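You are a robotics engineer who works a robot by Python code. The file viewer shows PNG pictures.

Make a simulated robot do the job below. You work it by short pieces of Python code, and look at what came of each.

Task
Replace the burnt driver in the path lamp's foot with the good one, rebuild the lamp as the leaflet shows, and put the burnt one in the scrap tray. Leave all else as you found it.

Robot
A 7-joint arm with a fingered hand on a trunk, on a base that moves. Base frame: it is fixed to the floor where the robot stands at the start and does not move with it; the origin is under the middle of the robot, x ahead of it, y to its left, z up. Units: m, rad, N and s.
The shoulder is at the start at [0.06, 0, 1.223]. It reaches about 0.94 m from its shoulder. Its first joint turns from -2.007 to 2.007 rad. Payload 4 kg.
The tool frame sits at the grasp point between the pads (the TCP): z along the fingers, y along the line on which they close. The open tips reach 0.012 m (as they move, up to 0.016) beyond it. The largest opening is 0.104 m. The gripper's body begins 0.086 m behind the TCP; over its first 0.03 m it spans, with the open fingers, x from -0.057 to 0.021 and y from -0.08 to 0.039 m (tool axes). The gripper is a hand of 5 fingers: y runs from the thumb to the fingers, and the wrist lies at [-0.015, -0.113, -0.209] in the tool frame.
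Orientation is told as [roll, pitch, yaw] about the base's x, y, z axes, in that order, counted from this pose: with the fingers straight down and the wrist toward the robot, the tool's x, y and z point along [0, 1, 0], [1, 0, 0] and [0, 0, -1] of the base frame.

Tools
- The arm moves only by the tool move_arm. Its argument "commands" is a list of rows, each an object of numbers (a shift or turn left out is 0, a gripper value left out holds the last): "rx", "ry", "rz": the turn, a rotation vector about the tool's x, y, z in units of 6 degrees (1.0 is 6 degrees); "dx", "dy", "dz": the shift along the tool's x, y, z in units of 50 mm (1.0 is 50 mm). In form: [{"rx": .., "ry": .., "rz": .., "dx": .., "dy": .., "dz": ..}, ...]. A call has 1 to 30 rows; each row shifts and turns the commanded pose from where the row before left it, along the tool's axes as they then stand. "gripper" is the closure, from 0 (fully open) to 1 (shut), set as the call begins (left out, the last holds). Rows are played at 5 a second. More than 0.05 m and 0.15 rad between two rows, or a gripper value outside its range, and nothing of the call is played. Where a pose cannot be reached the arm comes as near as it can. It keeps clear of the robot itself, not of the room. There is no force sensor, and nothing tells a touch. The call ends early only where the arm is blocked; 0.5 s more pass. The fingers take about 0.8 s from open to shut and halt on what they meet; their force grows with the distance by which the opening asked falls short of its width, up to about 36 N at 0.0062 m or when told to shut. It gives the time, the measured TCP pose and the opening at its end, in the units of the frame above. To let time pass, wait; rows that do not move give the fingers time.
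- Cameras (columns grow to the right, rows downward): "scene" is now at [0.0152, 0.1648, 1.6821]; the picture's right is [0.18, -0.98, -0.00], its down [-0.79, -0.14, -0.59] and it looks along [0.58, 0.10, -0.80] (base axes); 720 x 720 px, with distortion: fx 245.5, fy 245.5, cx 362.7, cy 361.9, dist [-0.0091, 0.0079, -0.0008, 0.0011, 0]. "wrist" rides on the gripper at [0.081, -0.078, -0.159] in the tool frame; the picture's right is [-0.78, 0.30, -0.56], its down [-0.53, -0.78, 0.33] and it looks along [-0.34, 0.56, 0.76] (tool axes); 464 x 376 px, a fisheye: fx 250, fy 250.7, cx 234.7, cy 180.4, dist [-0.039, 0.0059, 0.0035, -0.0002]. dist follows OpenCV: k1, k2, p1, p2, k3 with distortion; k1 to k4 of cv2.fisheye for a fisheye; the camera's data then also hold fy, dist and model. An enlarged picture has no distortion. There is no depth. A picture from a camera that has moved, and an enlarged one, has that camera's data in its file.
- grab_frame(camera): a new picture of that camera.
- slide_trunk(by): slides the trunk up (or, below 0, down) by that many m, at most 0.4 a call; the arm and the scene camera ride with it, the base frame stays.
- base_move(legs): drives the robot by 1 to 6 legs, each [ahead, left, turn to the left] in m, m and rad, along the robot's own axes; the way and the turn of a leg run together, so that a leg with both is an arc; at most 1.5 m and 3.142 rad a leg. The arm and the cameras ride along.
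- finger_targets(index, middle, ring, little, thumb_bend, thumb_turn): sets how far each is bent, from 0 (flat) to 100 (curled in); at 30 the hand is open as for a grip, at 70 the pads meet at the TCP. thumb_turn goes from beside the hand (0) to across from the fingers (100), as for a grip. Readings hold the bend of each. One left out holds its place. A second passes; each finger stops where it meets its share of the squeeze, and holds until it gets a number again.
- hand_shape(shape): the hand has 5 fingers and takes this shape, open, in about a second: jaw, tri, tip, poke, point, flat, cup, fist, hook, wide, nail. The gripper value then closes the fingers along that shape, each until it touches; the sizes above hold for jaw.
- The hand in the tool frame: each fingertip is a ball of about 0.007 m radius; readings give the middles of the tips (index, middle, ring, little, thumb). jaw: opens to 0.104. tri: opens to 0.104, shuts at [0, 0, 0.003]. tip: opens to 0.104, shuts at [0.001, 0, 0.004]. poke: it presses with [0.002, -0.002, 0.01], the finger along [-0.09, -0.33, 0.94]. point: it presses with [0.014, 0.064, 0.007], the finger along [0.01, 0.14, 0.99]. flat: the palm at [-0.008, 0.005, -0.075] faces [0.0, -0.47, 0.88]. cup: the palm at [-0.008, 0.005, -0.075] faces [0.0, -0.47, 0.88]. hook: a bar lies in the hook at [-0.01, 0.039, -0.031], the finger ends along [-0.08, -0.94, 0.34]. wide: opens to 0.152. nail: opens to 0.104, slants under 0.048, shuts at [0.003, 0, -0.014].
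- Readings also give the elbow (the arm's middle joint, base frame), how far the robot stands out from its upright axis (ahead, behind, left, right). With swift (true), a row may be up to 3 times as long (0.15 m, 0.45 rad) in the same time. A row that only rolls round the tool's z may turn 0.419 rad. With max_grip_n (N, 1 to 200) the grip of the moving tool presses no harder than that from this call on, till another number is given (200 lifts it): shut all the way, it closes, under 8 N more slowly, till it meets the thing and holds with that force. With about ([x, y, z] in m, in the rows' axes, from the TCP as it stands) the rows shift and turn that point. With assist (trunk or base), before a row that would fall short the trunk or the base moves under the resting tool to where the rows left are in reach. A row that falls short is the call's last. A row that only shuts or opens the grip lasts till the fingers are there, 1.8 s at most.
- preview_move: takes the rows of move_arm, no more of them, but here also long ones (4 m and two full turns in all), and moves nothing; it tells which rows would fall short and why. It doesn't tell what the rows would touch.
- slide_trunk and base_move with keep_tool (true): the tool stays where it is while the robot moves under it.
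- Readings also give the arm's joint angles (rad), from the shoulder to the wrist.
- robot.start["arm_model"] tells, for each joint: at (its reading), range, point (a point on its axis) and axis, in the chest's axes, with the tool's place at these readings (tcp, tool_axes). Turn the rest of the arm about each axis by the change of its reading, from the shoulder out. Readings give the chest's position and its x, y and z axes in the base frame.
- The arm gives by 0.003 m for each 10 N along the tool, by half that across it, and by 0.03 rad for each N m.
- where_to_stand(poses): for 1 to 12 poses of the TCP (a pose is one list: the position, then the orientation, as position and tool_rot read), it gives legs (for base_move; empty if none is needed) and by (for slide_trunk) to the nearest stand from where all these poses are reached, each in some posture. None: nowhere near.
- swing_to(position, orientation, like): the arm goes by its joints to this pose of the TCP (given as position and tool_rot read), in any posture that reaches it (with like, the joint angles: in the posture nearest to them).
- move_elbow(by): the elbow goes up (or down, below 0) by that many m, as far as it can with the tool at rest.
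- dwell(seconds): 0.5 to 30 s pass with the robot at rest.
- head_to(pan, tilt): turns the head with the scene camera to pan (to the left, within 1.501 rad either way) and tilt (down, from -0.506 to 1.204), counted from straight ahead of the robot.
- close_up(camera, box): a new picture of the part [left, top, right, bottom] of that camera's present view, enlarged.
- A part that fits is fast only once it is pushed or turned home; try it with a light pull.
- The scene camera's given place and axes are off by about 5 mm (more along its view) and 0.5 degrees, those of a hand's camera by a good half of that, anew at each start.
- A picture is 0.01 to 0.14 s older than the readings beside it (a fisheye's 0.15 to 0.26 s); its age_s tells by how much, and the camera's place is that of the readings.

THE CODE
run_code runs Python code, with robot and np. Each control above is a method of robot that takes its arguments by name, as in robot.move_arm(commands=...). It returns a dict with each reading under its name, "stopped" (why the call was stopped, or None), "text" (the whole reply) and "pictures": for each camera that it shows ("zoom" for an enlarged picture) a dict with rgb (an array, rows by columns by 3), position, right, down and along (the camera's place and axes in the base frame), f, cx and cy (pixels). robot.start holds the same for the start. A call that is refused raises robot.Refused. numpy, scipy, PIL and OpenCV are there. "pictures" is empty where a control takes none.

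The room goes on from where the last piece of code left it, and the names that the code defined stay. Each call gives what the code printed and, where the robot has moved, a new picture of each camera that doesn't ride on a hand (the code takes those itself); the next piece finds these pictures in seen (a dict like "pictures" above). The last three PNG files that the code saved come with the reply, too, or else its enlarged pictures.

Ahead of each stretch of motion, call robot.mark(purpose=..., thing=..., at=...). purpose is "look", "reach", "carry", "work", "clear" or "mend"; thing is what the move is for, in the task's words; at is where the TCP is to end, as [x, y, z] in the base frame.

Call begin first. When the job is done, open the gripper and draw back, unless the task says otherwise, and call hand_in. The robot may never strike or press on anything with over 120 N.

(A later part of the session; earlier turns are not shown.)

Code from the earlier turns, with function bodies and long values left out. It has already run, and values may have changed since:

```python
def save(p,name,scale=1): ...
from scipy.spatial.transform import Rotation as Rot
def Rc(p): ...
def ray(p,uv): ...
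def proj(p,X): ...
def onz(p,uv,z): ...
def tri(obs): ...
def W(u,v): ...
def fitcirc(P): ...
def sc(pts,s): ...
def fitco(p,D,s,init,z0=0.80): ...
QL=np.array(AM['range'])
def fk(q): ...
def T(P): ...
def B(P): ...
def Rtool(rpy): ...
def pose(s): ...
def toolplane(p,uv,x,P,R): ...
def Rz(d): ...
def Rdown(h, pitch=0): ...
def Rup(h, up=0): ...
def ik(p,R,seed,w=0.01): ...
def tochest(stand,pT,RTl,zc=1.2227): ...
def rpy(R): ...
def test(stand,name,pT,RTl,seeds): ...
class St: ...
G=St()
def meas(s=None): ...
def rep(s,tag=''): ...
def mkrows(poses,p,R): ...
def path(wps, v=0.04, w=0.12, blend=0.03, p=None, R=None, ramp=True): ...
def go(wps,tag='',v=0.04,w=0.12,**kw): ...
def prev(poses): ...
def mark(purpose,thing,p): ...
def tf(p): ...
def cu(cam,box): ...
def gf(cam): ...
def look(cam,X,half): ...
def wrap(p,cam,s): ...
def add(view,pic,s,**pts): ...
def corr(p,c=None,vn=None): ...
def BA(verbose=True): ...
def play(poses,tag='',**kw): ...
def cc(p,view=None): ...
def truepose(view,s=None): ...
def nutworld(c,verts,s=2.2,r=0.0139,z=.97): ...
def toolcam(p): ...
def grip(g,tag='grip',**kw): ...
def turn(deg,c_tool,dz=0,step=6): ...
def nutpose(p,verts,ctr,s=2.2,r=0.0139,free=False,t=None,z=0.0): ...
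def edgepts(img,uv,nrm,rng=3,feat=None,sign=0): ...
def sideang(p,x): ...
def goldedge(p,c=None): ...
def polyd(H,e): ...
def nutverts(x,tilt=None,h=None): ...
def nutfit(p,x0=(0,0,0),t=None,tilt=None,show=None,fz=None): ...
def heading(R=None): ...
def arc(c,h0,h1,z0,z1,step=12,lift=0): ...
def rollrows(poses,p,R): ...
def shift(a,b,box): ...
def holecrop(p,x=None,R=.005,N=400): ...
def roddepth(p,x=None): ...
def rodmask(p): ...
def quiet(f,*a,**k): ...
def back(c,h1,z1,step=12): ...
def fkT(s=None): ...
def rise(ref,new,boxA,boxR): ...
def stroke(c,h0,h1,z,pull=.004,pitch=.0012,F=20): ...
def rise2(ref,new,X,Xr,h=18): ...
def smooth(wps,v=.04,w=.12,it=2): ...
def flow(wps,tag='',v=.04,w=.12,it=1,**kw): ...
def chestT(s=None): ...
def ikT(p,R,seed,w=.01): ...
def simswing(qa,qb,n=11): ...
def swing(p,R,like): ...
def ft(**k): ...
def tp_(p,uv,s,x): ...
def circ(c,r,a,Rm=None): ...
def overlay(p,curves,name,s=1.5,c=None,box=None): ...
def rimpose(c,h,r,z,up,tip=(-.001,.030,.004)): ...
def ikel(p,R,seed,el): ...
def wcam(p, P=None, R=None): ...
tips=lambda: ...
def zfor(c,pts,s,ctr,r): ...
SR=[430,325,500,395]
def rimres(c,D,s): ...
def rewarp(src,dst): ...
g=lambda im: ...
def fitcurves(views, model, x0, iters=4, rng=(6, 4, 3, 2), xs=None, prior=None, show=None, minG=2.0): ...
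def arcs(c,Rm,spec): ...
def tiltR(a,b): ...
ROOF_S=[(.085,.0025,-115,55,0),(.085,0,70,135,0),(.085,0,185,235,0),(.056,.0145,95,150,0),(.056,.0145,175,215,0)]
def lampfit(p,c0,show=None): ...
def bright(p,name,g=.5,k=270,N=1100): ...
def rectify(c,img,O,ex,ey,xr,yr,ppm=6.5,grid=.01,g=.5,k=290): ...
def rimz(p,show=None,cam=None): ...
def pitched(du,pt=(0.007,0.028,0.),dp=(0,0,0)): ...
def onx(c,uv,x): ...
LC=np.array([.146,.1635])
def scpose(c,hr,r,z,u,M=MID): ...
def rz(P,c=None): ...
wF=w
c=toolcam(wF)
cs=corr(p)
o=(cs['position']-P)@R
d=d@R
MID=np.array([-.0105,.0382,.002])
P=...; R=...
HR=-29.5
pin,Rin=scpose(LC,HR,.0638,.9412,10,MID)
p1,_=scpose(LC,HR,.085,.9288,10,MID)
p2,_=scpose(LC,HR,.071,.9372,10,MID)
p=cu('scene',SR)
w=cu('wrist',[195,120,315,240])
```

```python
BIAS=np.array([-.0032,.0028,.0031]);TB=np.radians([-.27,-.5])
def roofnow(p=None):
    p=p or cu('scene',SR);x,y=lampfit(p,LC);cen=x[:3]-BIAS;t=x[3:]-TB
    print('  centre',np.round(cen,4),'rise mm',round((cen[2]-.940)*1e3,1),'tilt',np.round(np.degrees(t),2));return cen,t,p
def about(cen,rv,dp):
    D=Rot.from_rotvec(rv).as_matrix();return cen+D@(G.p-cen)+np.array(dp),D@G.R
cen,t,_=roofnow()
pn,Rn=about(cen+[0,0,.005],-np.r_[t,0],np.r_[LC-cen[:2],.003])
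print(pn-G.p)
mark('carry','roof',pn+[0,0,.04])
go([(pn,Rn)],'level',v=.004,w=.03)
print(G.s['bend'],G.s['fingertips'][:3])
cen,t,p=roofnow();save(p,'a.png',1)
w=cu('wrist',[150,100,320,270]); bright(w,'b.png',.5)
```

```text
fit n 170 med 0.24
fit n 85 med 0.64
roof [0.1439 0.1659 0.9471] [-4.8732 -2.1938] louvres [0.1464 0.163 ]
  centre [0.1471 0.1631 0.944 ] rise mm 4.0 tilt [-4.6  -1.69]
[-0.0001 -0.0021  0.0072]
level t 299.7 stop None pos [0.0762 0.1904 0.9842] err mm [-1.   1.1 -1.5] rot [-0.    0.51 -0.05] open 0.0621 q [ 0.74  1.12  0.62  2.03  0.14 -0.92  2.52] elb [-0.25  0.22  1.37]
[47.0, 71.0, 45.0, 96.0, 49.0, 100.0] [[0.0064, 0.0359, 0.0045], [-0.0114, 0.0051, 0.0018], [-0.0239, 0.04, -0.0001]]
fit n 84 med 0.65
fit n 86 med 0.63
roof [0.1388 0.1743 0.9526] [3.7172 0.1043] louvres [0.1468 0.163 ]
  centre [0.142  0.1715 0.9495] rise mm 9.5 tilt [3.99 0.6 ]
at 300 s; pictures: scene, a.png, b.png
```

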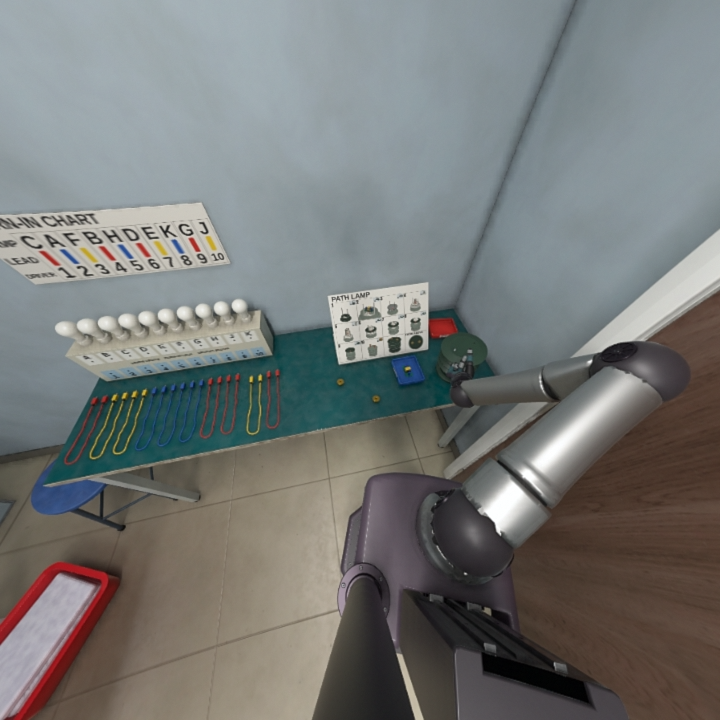

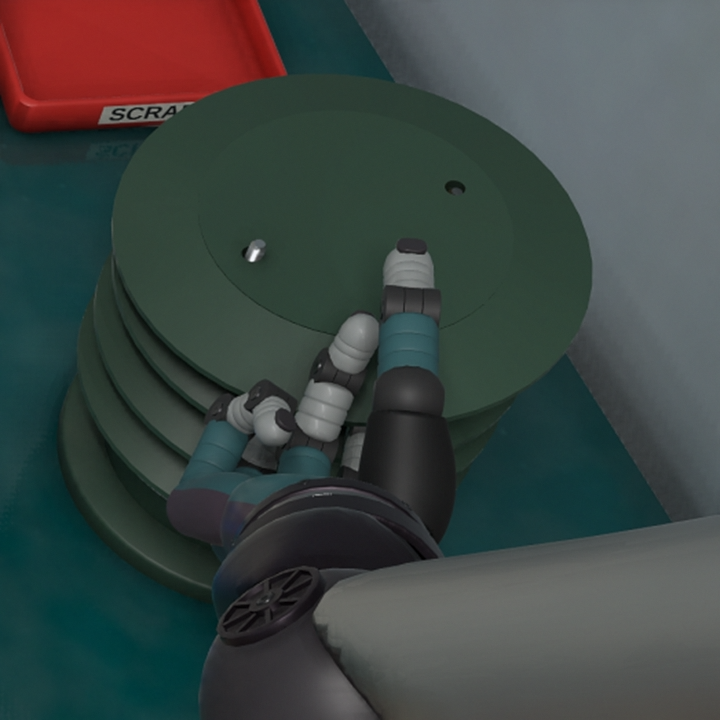

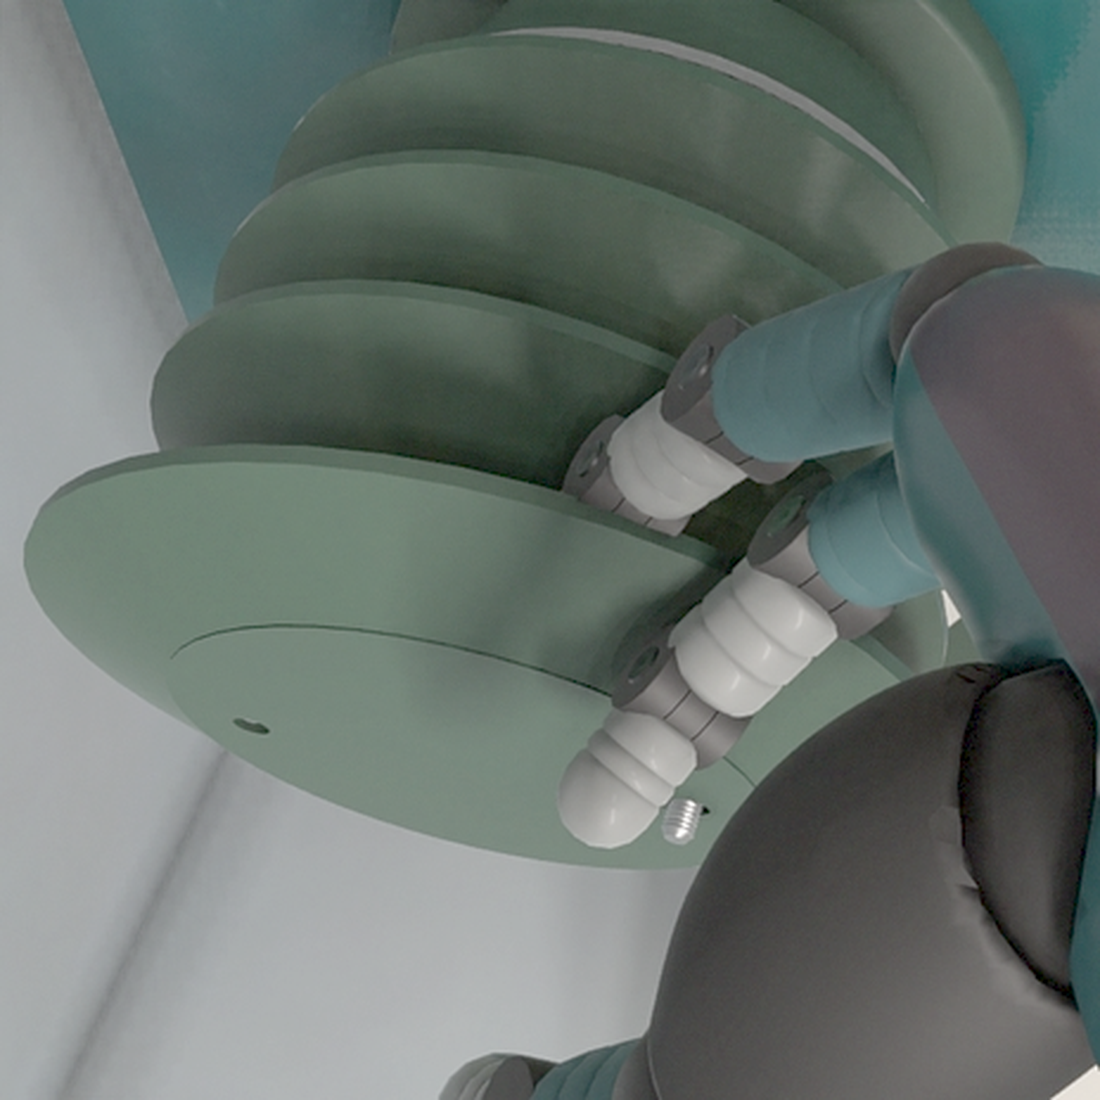

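```python
def rfit(p,x0,show=None,segs=None,rng=(10,6,3,2)):
    c=corr(p);segs=segs or ROOF_S
    x=fitcurves([(p,c,None)],lambda x,k:arcs(np.r_[x[:3]],tiltR(x[3],x[4]),segs),np.array(x0,float),xs=[.001]*3+[.01]*2,rng=rng,show=[show])
    return x
SEG2=[(0.085,0.0025,-115,55,0),(0.085,0,70,130,0),(0.085,0,195,235,0),(0.056,0.0145,95,140,0),(0.056,0.0145,195,215,0)]
x=rfit(p,np.r_[.1435,.166,.954,np.radians([-6.5,0])],'a.png',SEG2);print(x[:3]-BIAS,np.degrees(x[3:]-TB))
p2=cu('scene',[440,355,475,390]);bright(p2,'b.png',.6)
```

```text
fit n 159 med 0.27
[0.1471 0.1631 0.9494] [-6.0381  1.8208]
at 300 s; pictures: a.png, b.png
```

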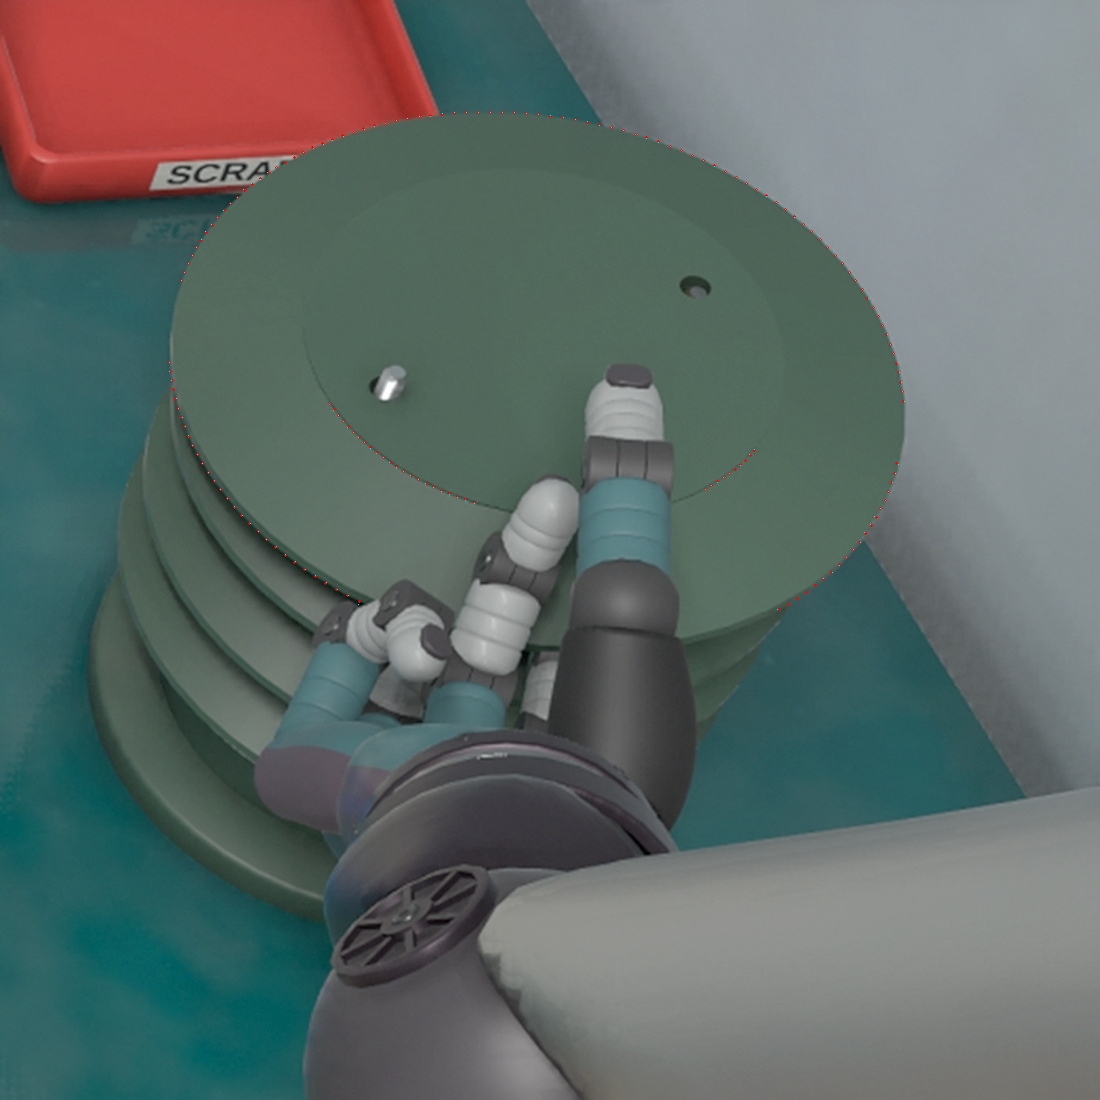

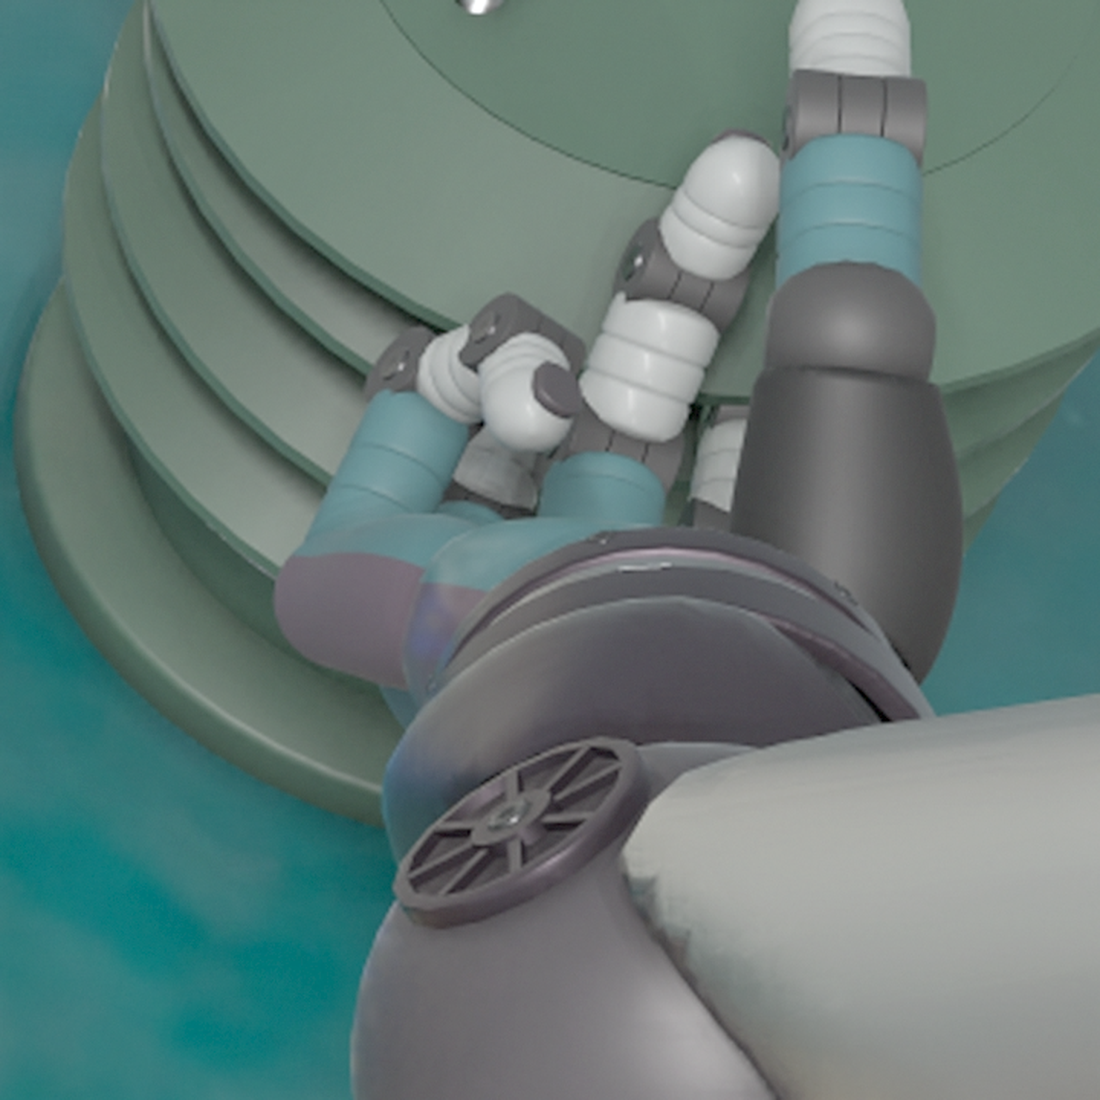

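```python
def roofnow(x0,show=None,box=None):
    p=cu('scene',box or SR);x=rfit(p,np.r_[np.array(x0[:3])+BIAS,np.array(x0[3:])+TB],show,SEG2,rng=(14,10,6,3,2)[1:]);cen=x[:3]-BIAS;t=x[3:]-TB
    print('  centre',np.round(cen,4),'rise mm',round((cen[2]-.940)*1e3,1),'tilt',np.round(np.degrees(t),2));return cen,t,p
cen,t=x[:3]-BIAS,x[3:]-TB
pn,Rn=about(cen+[0,0,.003],-np.r_[t,0],np.r_[LC-cen[:2],.002])
print(pn-G.p)
go([(pn,Rn)],'level',v=.004,w=.03)
print(G.s['bend'],G.s['fingertips'][:3])
cen,t,p=roofnow(np.r_[LC,.951,0,0],'a.png')
w=cu('wrist',[150,100,320,270]); bright(w,'b.png',.5)
```

```text
[-0.0021 -0.0031  0.0023]
level t 301.7 stop None pos [0.0736 0.1847 0.9877] err mm [-1.5 -1.5 -0.3] rot [0.31 0.47 0.07] open 0.0614 q [ 0.82  1.11  0.67  2.03  0.1  -0.81  2.59] elb [-0.27  0.21  1.38]
[48.0, 71.0, 47.0, 96.0, 49.0, 100.0] [[0.0049, 0.036, 0.0035], [-0.0109, 0.0054, 0.0025], [-0.028, 0.0364, -0.0001]]
fit n 54 med 0.47
  centre [0.1498 0.16   0.9514] rise mm 11.4 tilt [-1.02  0.83]
at 302 s; pictures: scene, a.png, b.png
```

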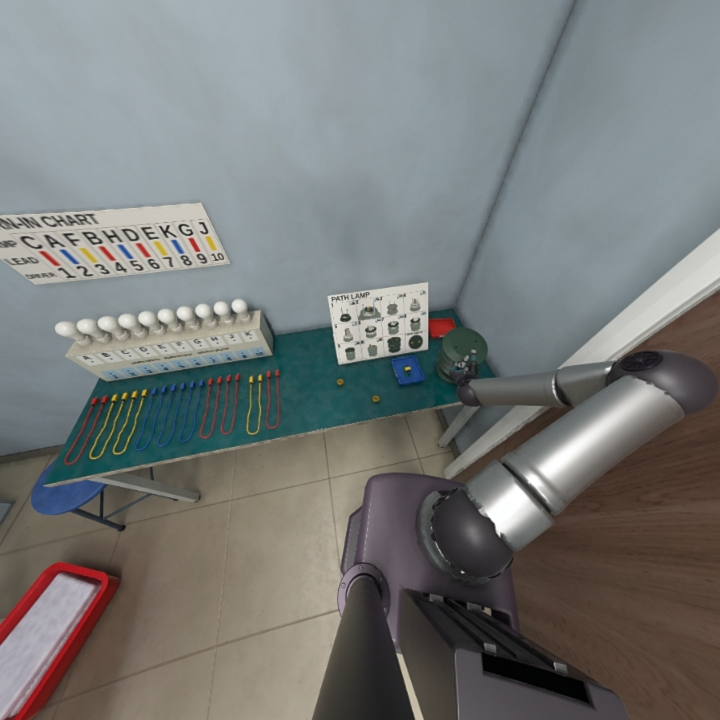

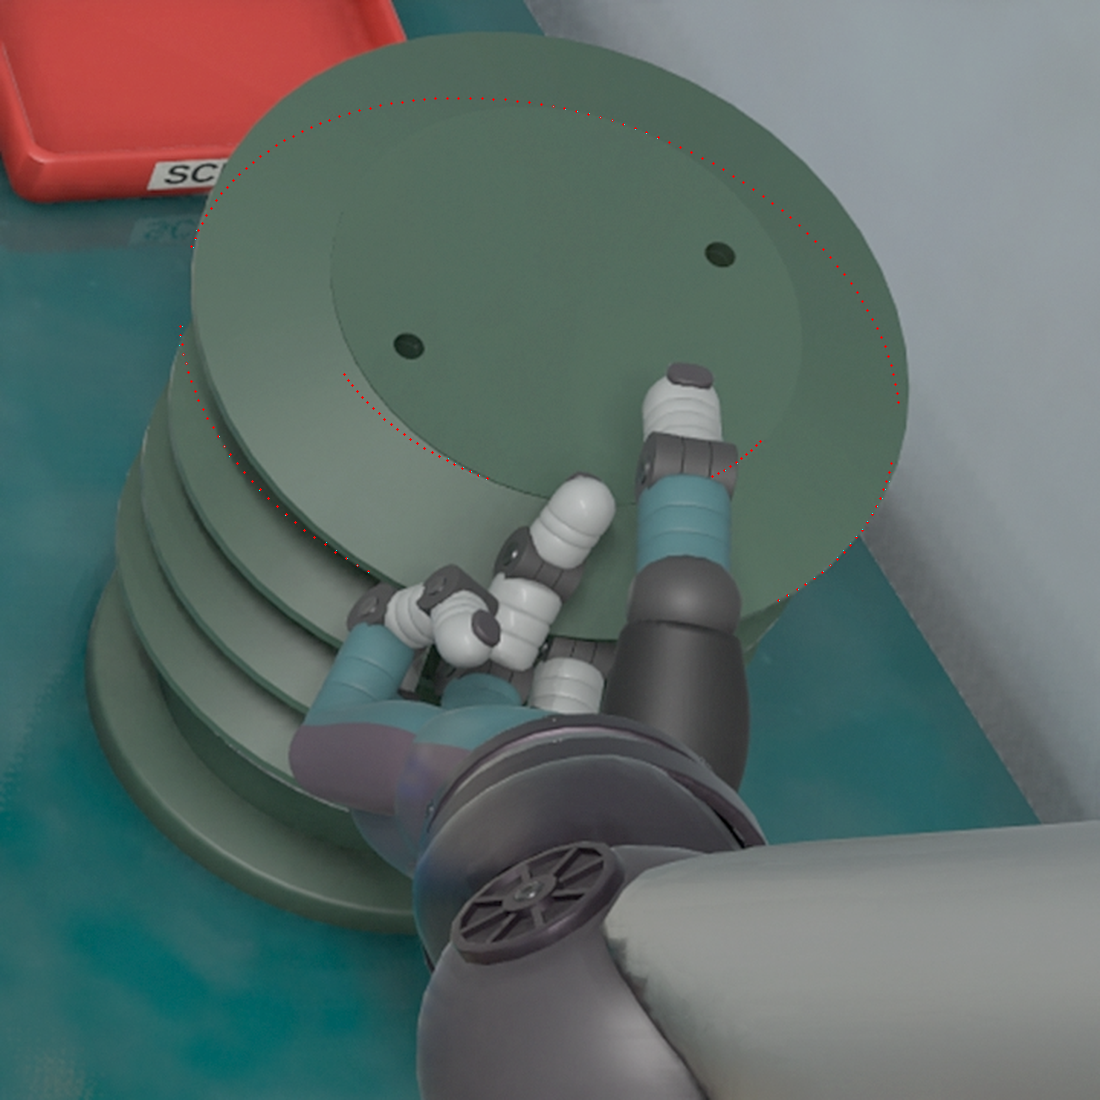

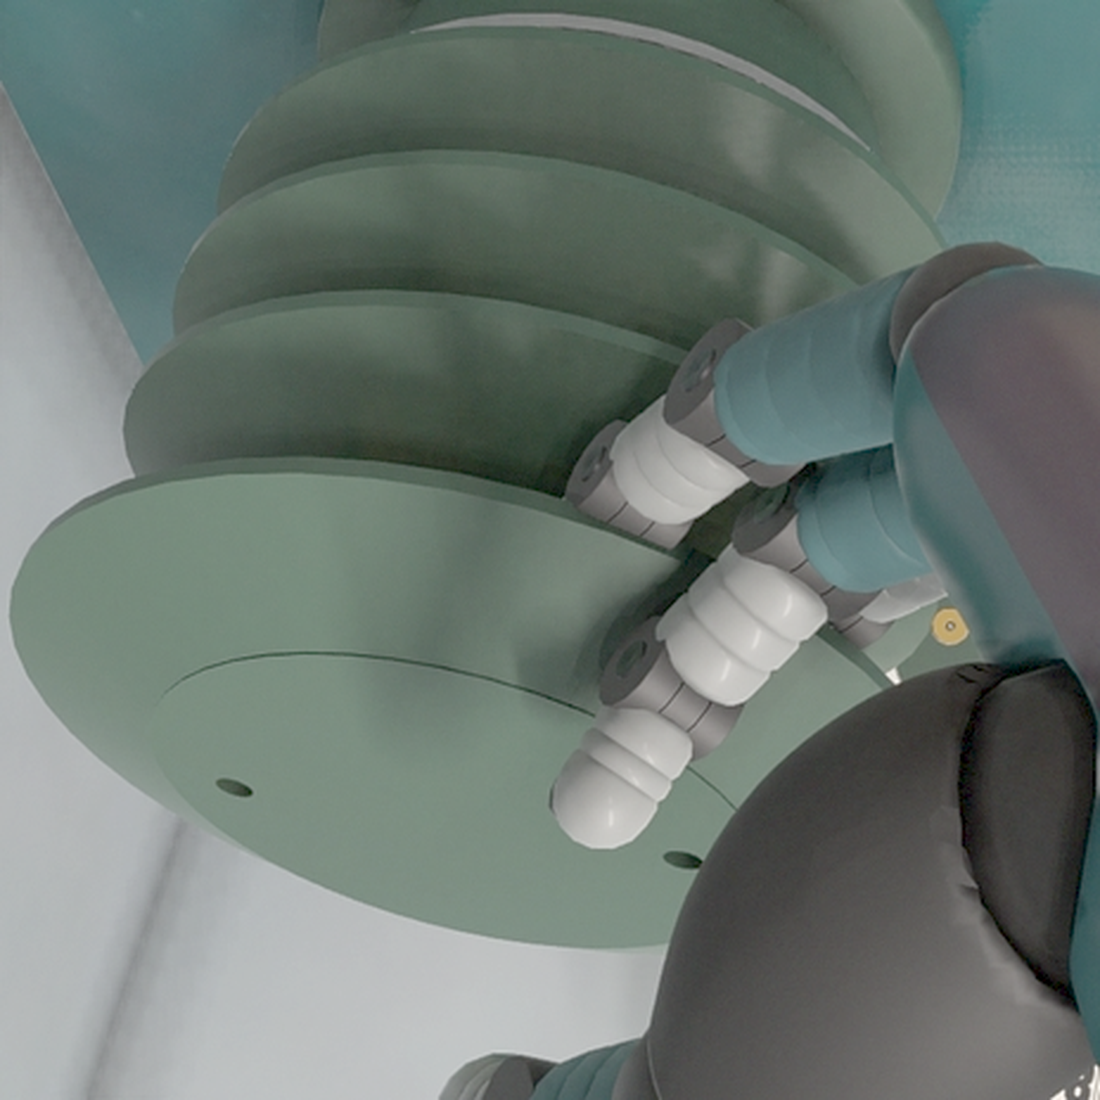

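```python
from scipy import ndimage as ndi
from scipy.optimize import minimize
def edgeDT(p,th=1.6,sig=1.2):
    im=np.log(p['rgb'].astype(float)+6)*60
    g=np.sqrt(sum(ndi.gaussian_gradient_magnitude(im[...,i],sig)**2 for i in range(3))/3)
    gx=ndi.gaussian_filter(im.mean(2),sig,order=(0,1));gy=ndi.gaussian_filter(im.mean(2),sig,order=(1,0))
    n=np.hypot(gx,gy)+1e-9;yy,xx=np.indices(g.shape)
    a=ndi.map_coordinates(g,[yy+gy/n,xx+gx/n],order=1);b=ndi.map_coordinates(g,[yy-gy/n,xx-gx/n],order=1)
    E=(g>th)&(g>=a)&(g>=b);return ndi.distance_transform_edt(~E),E
def chamfer(views,model,x0,sd,n=4000,cap=6,seed=0):
    DT=[edgeDT(p)[0] for p,c,_ in views];rs=np.random.RandomState(seed);x0=np.array(x0,float);sd=np.array(sd,float)
    def cost(x,cap):
        r=[]
        for k,(p,c,_) in enumerate(views):
            u=proj(c,np.concatenate([a[::2] for a,_ in model(x,k)]));r.append(np.minimum(ndi.map_coordinates(DT[k],[u[:,1],u[:,0]],order=1,cval=cap),cap))
        return np.concatenate(r).mean()
    X=x0+rs.randn(n//4,len(x0))*sd;X[0]=x0;C=np.array([cost(x,cap*2.5) for x in X]);best=[]
    for x in X[np.argsort(C)[:6]]:
        for cp in(cap*2,cap/2):
            x=x0+sd*minimize(lambda v:cost(x0+sd*v,cp),(x-x0)/sd,method='Nelder-Mead',options=dict(maxfev=250,initial_simplex=np.vstack([(x-x0)/sd,(x-x0)/sd+np.eye(len(x0))*.25]))).x
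        best.append((cost(x,cap/2),x))
    best.sort(key=lambda a:a[0]);print('chamfer',[round(b[0],2) for b in best]);return best[0][1]
RODH=-82.5
def holes(c,Rm,yaw,z,r=.0038,d=.042):
    return [(circ(np.r_[s*d*np.cos(yaw),s*d*np.sin(yaw),z],r,np.radians(np.arange(0,360,20.)))@Rm.T+c,0) for s in(-1,1)]
WSEG=[(0.085,0,185,265,0),(0.085,0.003,185,265,0),(0.085,0.003,-75,10,0),(0.056,0.0145,175,250,0)]
def roofmodel(x,k,segs=(SEG2,WSEG)):
    Rm=tiltR(x[3],x[4]);return arcs(x[:3],Rm,segs[k])+holes(x[:3],Rm,x[5],.0148)
def roofnow(x0,show=None,box=None,sd=(.002,.002,.005,.06,.06,.02)):
    p=cu('scene',box or SR);V=[(p,corr(p),None)];x=np.r_[np.array(x0[:3])+BIAS,np.array(x0[3:5])+TB,x0[5]]
    x=chamfer(V,roofmodel,x,sd)
    x=fitcurves(V,roofmodel,x,xs=[.001]*3+[.01]*3,rng=(5,3,2,2),show=[show]);x=np.r_[x[:3]-BIAS,x[3:5]-TB,x[5]]
    print('  centre',np.round(x[:3],4),'rise mm',round((x[2]-.940)*1e3,1),'tilt,yaw',np.round(np.degrees(x[3:]),2));return x,p
import time;t0=time.time()
xr,p=roofnow(np.r_[LC,.958,np.radians([-3,-5,RODH])],'a.png',[432,320,502,390]);print(time.time()-t0)
xw=chamfer([(w,wcam(w),None)],lambda x,k:roofmodel(x,1),xr,(.002,.002,.002,.02,.02,.02))
xw=fitcurves([(w,wcam(w),None)],lambda x,k:roofmodel(x,1),xw,xs=[.001]*3+[.01]*3,rng=(4,3,2,2),show=['b.png']);print(xw[:3],np.degrees(xw[3:]))
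```

```text
chamfer [np.float64(0.69), np.float64(0.69), np.float64(0.69), np.float64(0.7), np.float64(0.7), np.float64(0.73)]
fit n 179 med 0.22
  centre [0.147  0.1634 0.9658] rise mm 25.8 tilt,yaw [ -2.24  -9.52 -85.01]
7.703588485717773
chamfer [np.float64(0.79), np.float64(0.8), np.float64(0.81), np.float64(0.81), np.float64(0.82), np.float64(0.86)]
fit n 151 med 0.36
[0.1452 0.1656 0.9637] [ -0.0507  -8.5649 -81.0867]
at 302 s; pictures: a.png, b.png
```

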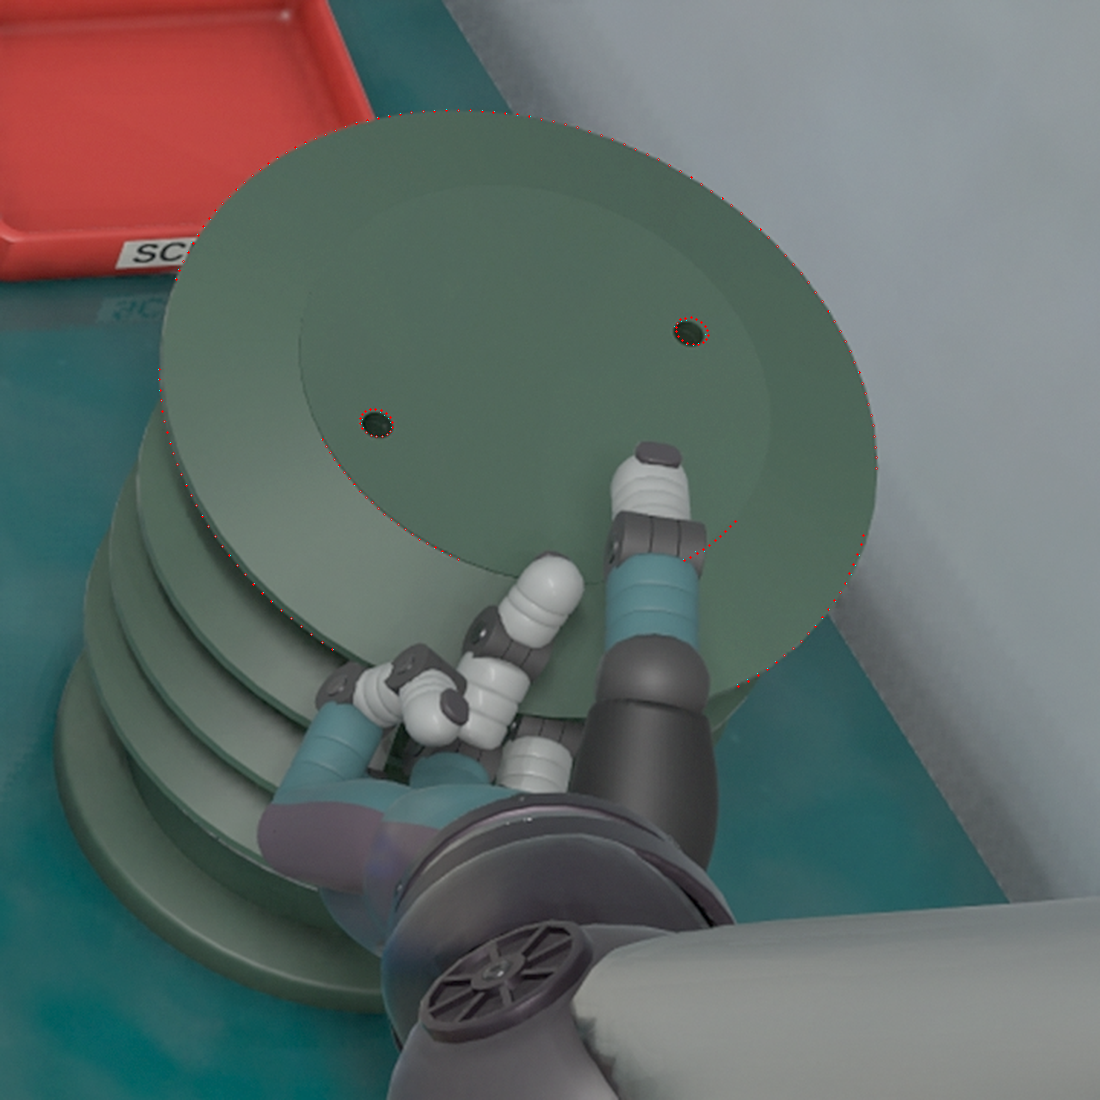

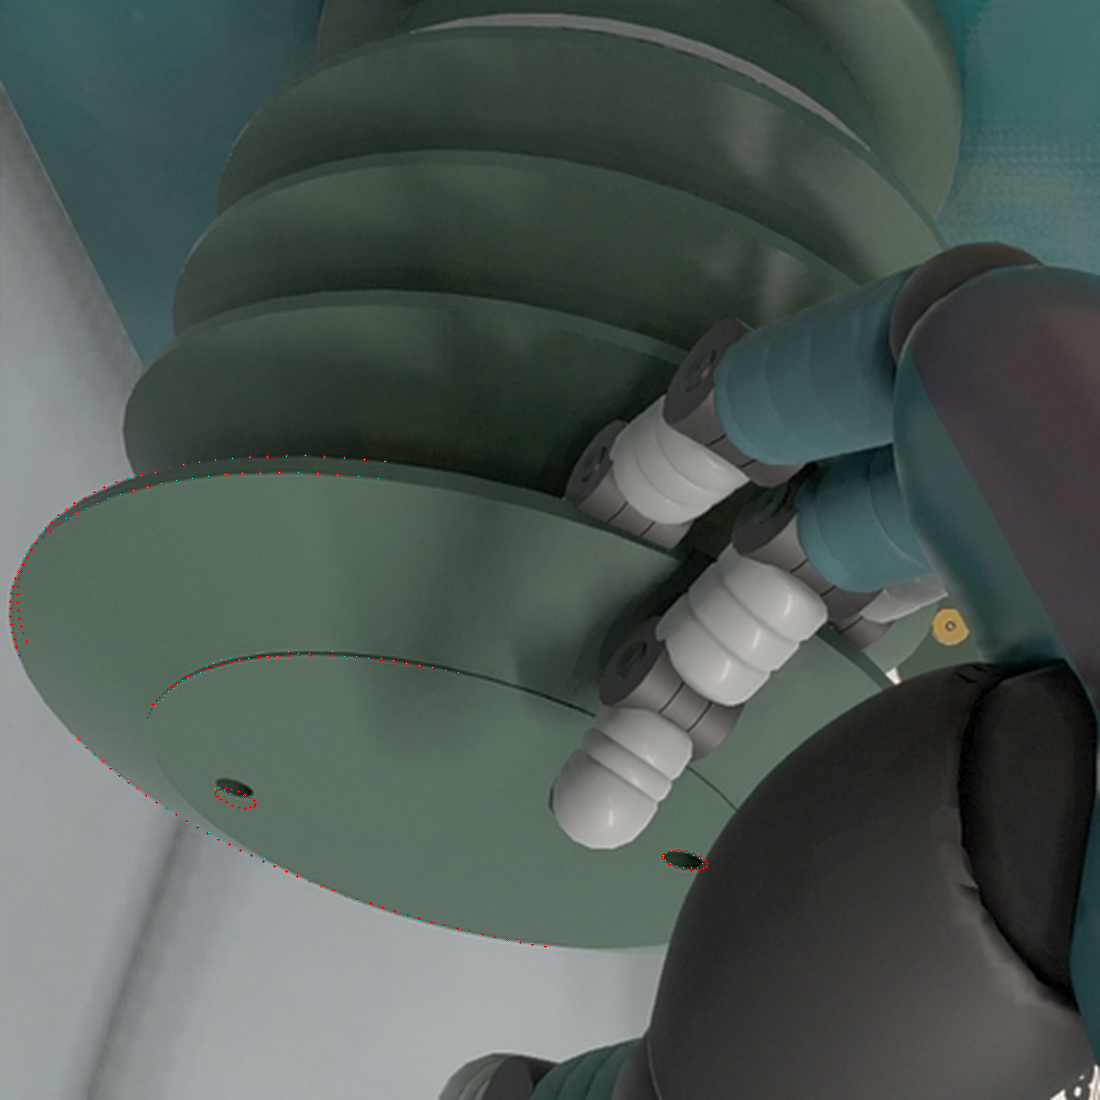

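```python
class Held: pass
def hold(x):
    h=Held();h.c=G.R.T@(np.array(x[:3])-G.p);h.R=G.R.T@tiltR(x[3],x[4])@Rz(np.degrees(x[5]));return h
def hpose(h,c,yaw,t=(0,0)):
    R=tiltR(*np.radians(t))@Rz(yaw)@h.R.T;return np.array(c,float)-R@h.c,R
HRF=hold(xr);print(HRF.c)
P,R=hpose(HRF,np.r_[LC,.985],-85);print(P,np.degrees(np.arctan2(R[1,2],R[0,2])),np.degrees(np.arcsin(R[2,2])),np.degrees(np.arcsin(R[2,0])))
print([ (j['range']) for j in (robot.start['arm_model']['joints'] if isinstance(robot.start['arm_model'],dict) and 'joints' in robot.start['arm_model'] else [])])
q=np.array(G.s['joint angles'])
for dh in(20,30,45,60):
    P,R=hpose(HRF,[.045,.79,.8055],-85+dh);print(dh,np.round(P,3),'wrist',np.round(P+R@[-.015,-.113,-.209],3),ikT(P,R,q))
```

```text
[-0.0198  0.0303  0.0698]
[0.0789 0.1851 1.0197] -36.33160498250035 -5.141096328054792 -4.904126856054487
[]
20 [-0.025  0.787  0.84 ] wrist [-0.214  0.848  0.972] (array([-0.631 ,  1.7865,  0.9885,  1.7171,  0.659 , -1.684 ,  2.5792]), np.float64(0.00023400323014617858))
30 [-0.024  0.775  0.84 ] wrist [-0.22   0.802  0.972] (array([-0.5307,  1.773 ,  0.923 ,  1.848 ,  0.5109, -1.616 ,  2.507 ]), np.float64(0.00022016454524525917))
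45 [-0.018  0.758  0.84 ] wrist [-0.214  0.733  0.972] (array([-0.3575,  1.7364,  0.8124,  1.9966,  0.2719, -1.4522,  2.3764]), np.float64(0.00019466687557501854))
60 [-0.007  0.743  0.84 ] wrist [-0.191  0.668  0.972] (array([-0.1772,  1.6654,  0.7036,  2.0729,  0.0369, -1.1915,  2.255 ]), np.float64(0.00014816299937024557))
at 302 s; pictures: none, as the robot has not moved
```

```python
print(QL.T)
RP=np.array([.046,.79]);RY=-85+33
def rw(c,yaw,up=0):
    a=np.radians(yaw+85+HR);return hpose(HRF,c,yaw,(-up*-np.sin(a),-up*np.cos(a)))
wp=[(G.p+[0,0,.010],None,.005),rw(np.r_[LC,1.0],-85,4)+(.012,),rw([.16,.36,.99],-75,4),rw([.16,.62,.93],-60,4),rw([.08,.77,.88],RY,3),rw(np.r_[RP,.825],RY,0)+(.015,)]
poses=smooth(wp,.028,.06,1);print(len(poses))
def simq(poses,q=None,every=3):
    q=np.array(G.s['joint angles']) if q is None else q
    for i,(P,R) in enumerate(poses):
        q,e=ikT(P,R,q)
        if i%every==0 or i==len(poses)-1: print(i,np.round(P,3),np.round(q,2),round(e,3),'elb',np.round(G.cR@fk(q)[2][3]+chestT(),2),'wr',np.round(P+R@[-.015,-.113,-.209],2))
    return q
simq(poses)
prev(poses[:30]);prev(poses[1::2])
print(np.degrees(Rot.from_matrix((wp[1][1]@HRF.R)@Rz(85)).as_rotvec()))
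```

```text
[[-1.9548 -0.3142 -2.5656  0.0349 -2.8623 -2.0071 -3.002 ]
 [ 1.9548  2.7053  2.5656  2.6529  2.8623  2.0071  3.002 ]]
32
0 [0.075 0.186 0.991] [ 0.82  1.11  0.68  2.03  0.1  -0.82  2.59] 0.0 elb [-0.27  0.21  1.38] wr [-0.1   0.31  1.09]
3 [0.076 0.186 1.015] [ 0.79  0.99  0.68  2.05  0.24 -0.72  2.55] 0.0 elb [-0.27  0.24  1.42] wr [-0.09  0.31  1.12]
6 [0.08  0.234 1.027] [ 0.7   0.9   0.68  2.12  0.37 -0.73  2.51] 0.0 elb [-0.26  0.26  1.44] wr [-0.09  0.35  1.15]
9 [0.085 0.316 1.023] [ 0.56  0.92  0.73  2.21  0.43 -0.87  2.51] 0.0 elb [-0.22  0.28  1.43] wr [-0.09  0.42  1.14]
12 [0.088 0.397 1.013] [ 0.39  0.98  0.76  2.25  0.49 -1.02  2.52] 0.0 elb [-0.18  0.3   1.42] wr [-0.1   0.49  1.13]
15 [0.088 0.477 0.993] [ 0.21  1.09  0.78  2.24  0.52 -1.16  2.52] 0.0 elb [-0.13  0.33  1.39] wr [-0.11  0.55  1.11]
18 [0.088 0.557 0.973] [ 0.02  1.2   0.8   2.18  0.55 -1.26  2.52] 0.0 elb [-0.09  0.38  1.35] wr [-0.11  0.61  1.09]
21 [0.075 0.633 0.952] [-0.17  1.3   0.82  2.11  0.57 -1.35  2.52] 0.0 elb [-0.06  0.43  1.32] wr [-0.13  0.67  1.07]
24 [0.038 0.702 0.928] [-0.35  1.41  0.84  2.07  0.59 -1.46  2.54] 0.0 elb [-0.04  0.5   1.28] wr [-0.17  0.73  1.05]
27 [0.004 0.755 0.901] [-0.5   1.51  0.85  1.99  0.6  -1.52  2.56] 0.0 elb [-0.04  0.55  1.24] wr [-0.2   0.77  1.02]
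30 [-0.017  0.769  0.867] [-0.56  1.6   0.84  1.94  0.6  -1.53  2.58] 0.0 elb [-0.04  0.57  1.21] wr [-0.22  0.79  1.  ]
31 [-0.022  0.772  0.86 ] [-0.58  1.62  0.84  1.92  0.6  -1.53  2.59] 0.0 elb [-0.04  0.57  1.21] wr [-0.22  0.79  0.99]
every row is in reach
fingertips at the last pose, as now bent (base frame): [[0.23, 0.294, 0.842], [0.221, 0.305, 0.873], [0.203, 0.319, 0.844], [0.16, 0.281, 0.898], [0.226, 0.303, 0.917]]
every row is in reach
fingertips at the last pose, as now bent (base frame): [[0.217, 0.291, 0.824], [0.208, 0.302, 0.855], [0.19, 0.316, 0.826], [0.148, 0.278, 0.881], [0.214, 0.301, 0.899]]
[-1.9697 -3.4814  0.    ]
at 302 s; pictures: scene
```

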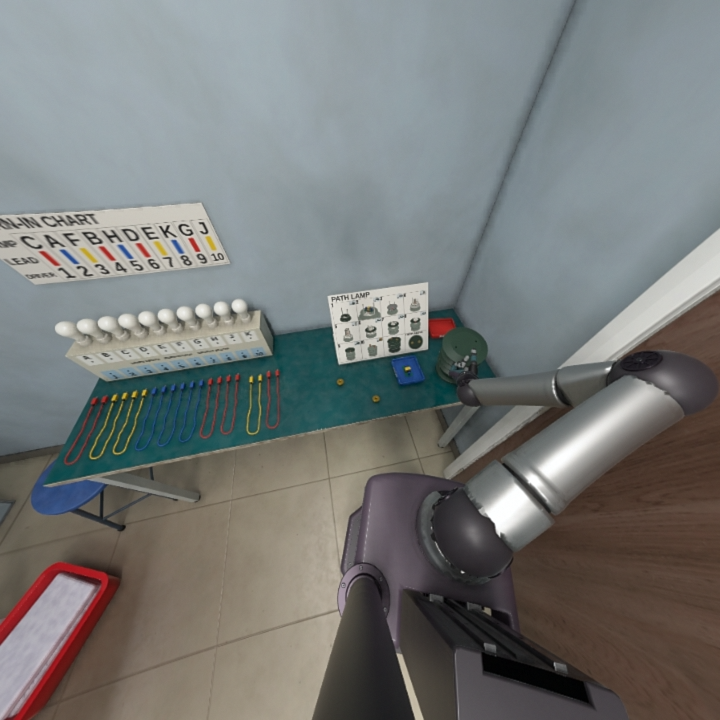

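```python
mark('carry','roof',wp[-1][0])
flow(wp[:2],'lift',v=.028,w=.05)
print(G.s['bend'],G.s['fingertips'][:3])
xr,p=roofnow(np.r_[LC,1.0,np.radians([-2,-3.5,-85])],'a.png',[435,315,510,390],sd=(.003,.003,.005,.04,.04,.02))
w=cu('wrist',[150,100,320,270]); bright(w,'b.png',.5)
```

```text
lift t 303.7 stop None pos [0.0763 0.1868 1.0308] err mm [-0.6  0.6  1. ] rot [0.01 0.25 0.23] open 0.0604 q [ 0.76  0.9   0.66  2.05  0.36 -0.64  2.49] elb [-0.28  0.26  1.44]
[49.0, 66.0, 43.0, 96.0, 49.0, 100.0] [[0.0067, 0.0332, 0.0045], [-0.0094, 0.0101, 0.0061], [-0.0213, 0.0435, -0.0009]]
chamfer [np.float64(0.61), np.float64(0.77), np.float64(0.83), np.float64(0.83), np.float64(0.83), np.float64(0.83)]
fit n 179 med 0.23
  centre [0.1507 0.1718 0.9962] rise mm 56.2 tilt,yaw [ -8.86   2.51 -77.07]
at 308 s; pictures: scene, a.png, b.png
```

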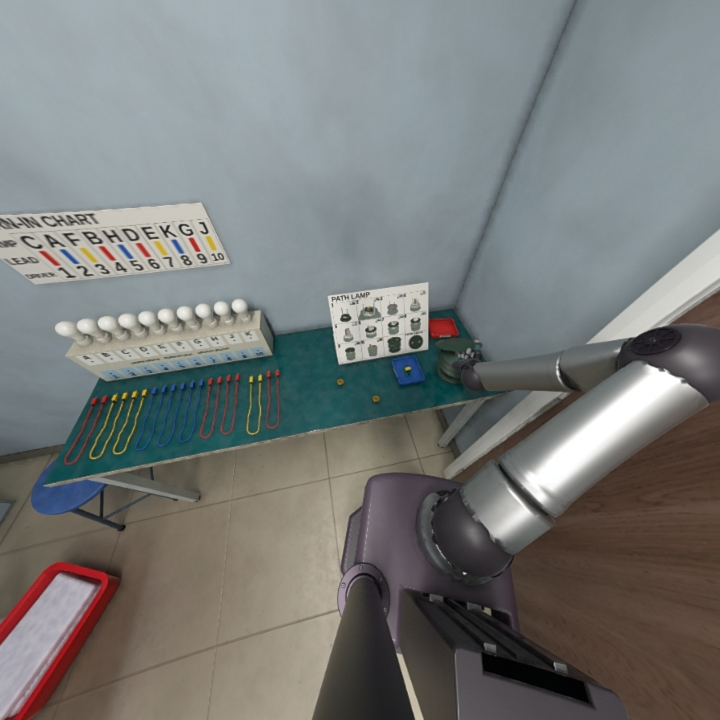

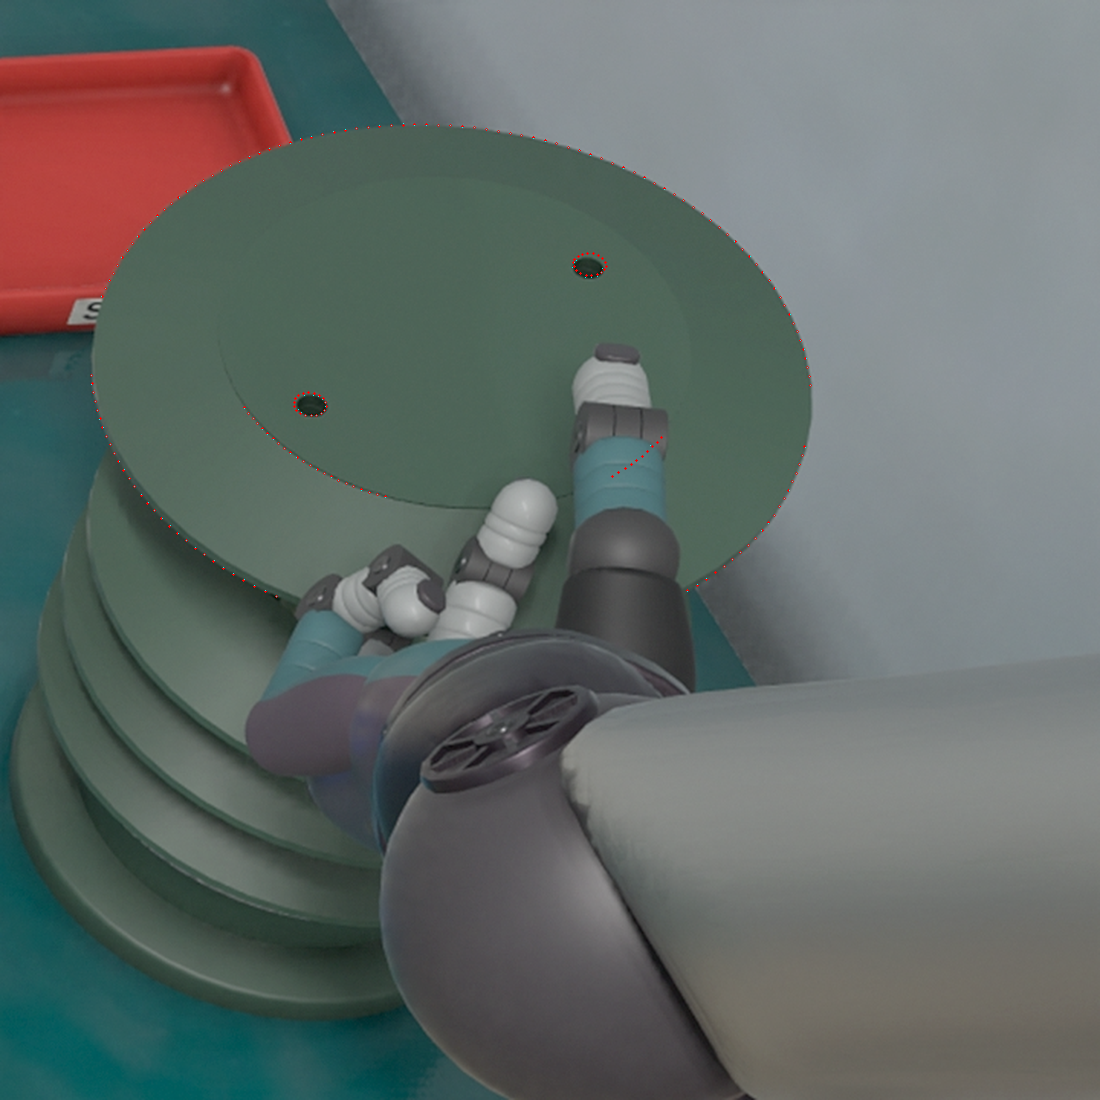

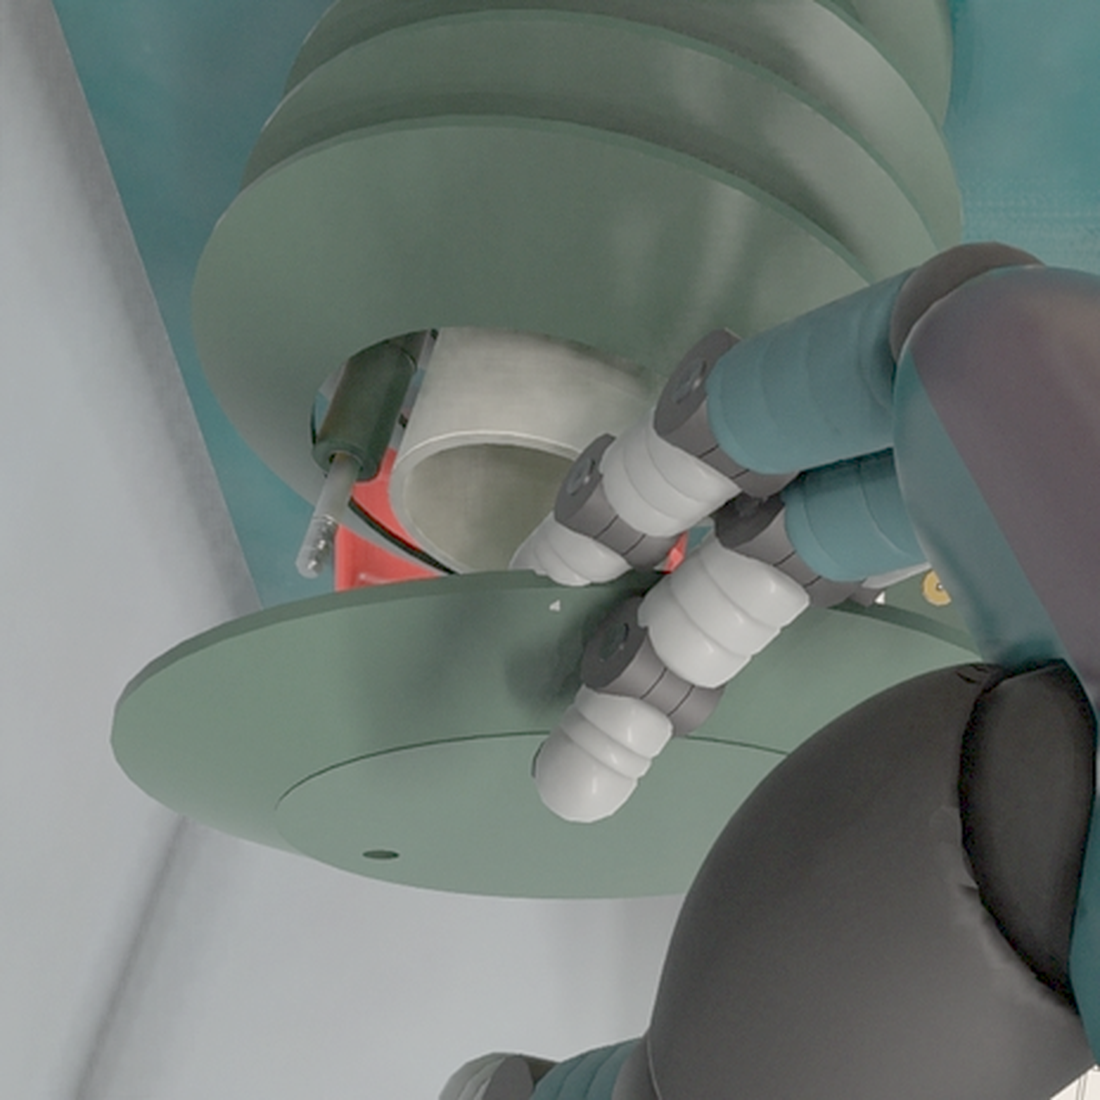

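```python
p=cu('scene',[425,310,510,395]);w=cu('wrist',[130,80,330,280])
save(p,'a.png',1);bright(w,'b.png',.5)
```

```text
at 309 s; pictures: a.png, b.png
```

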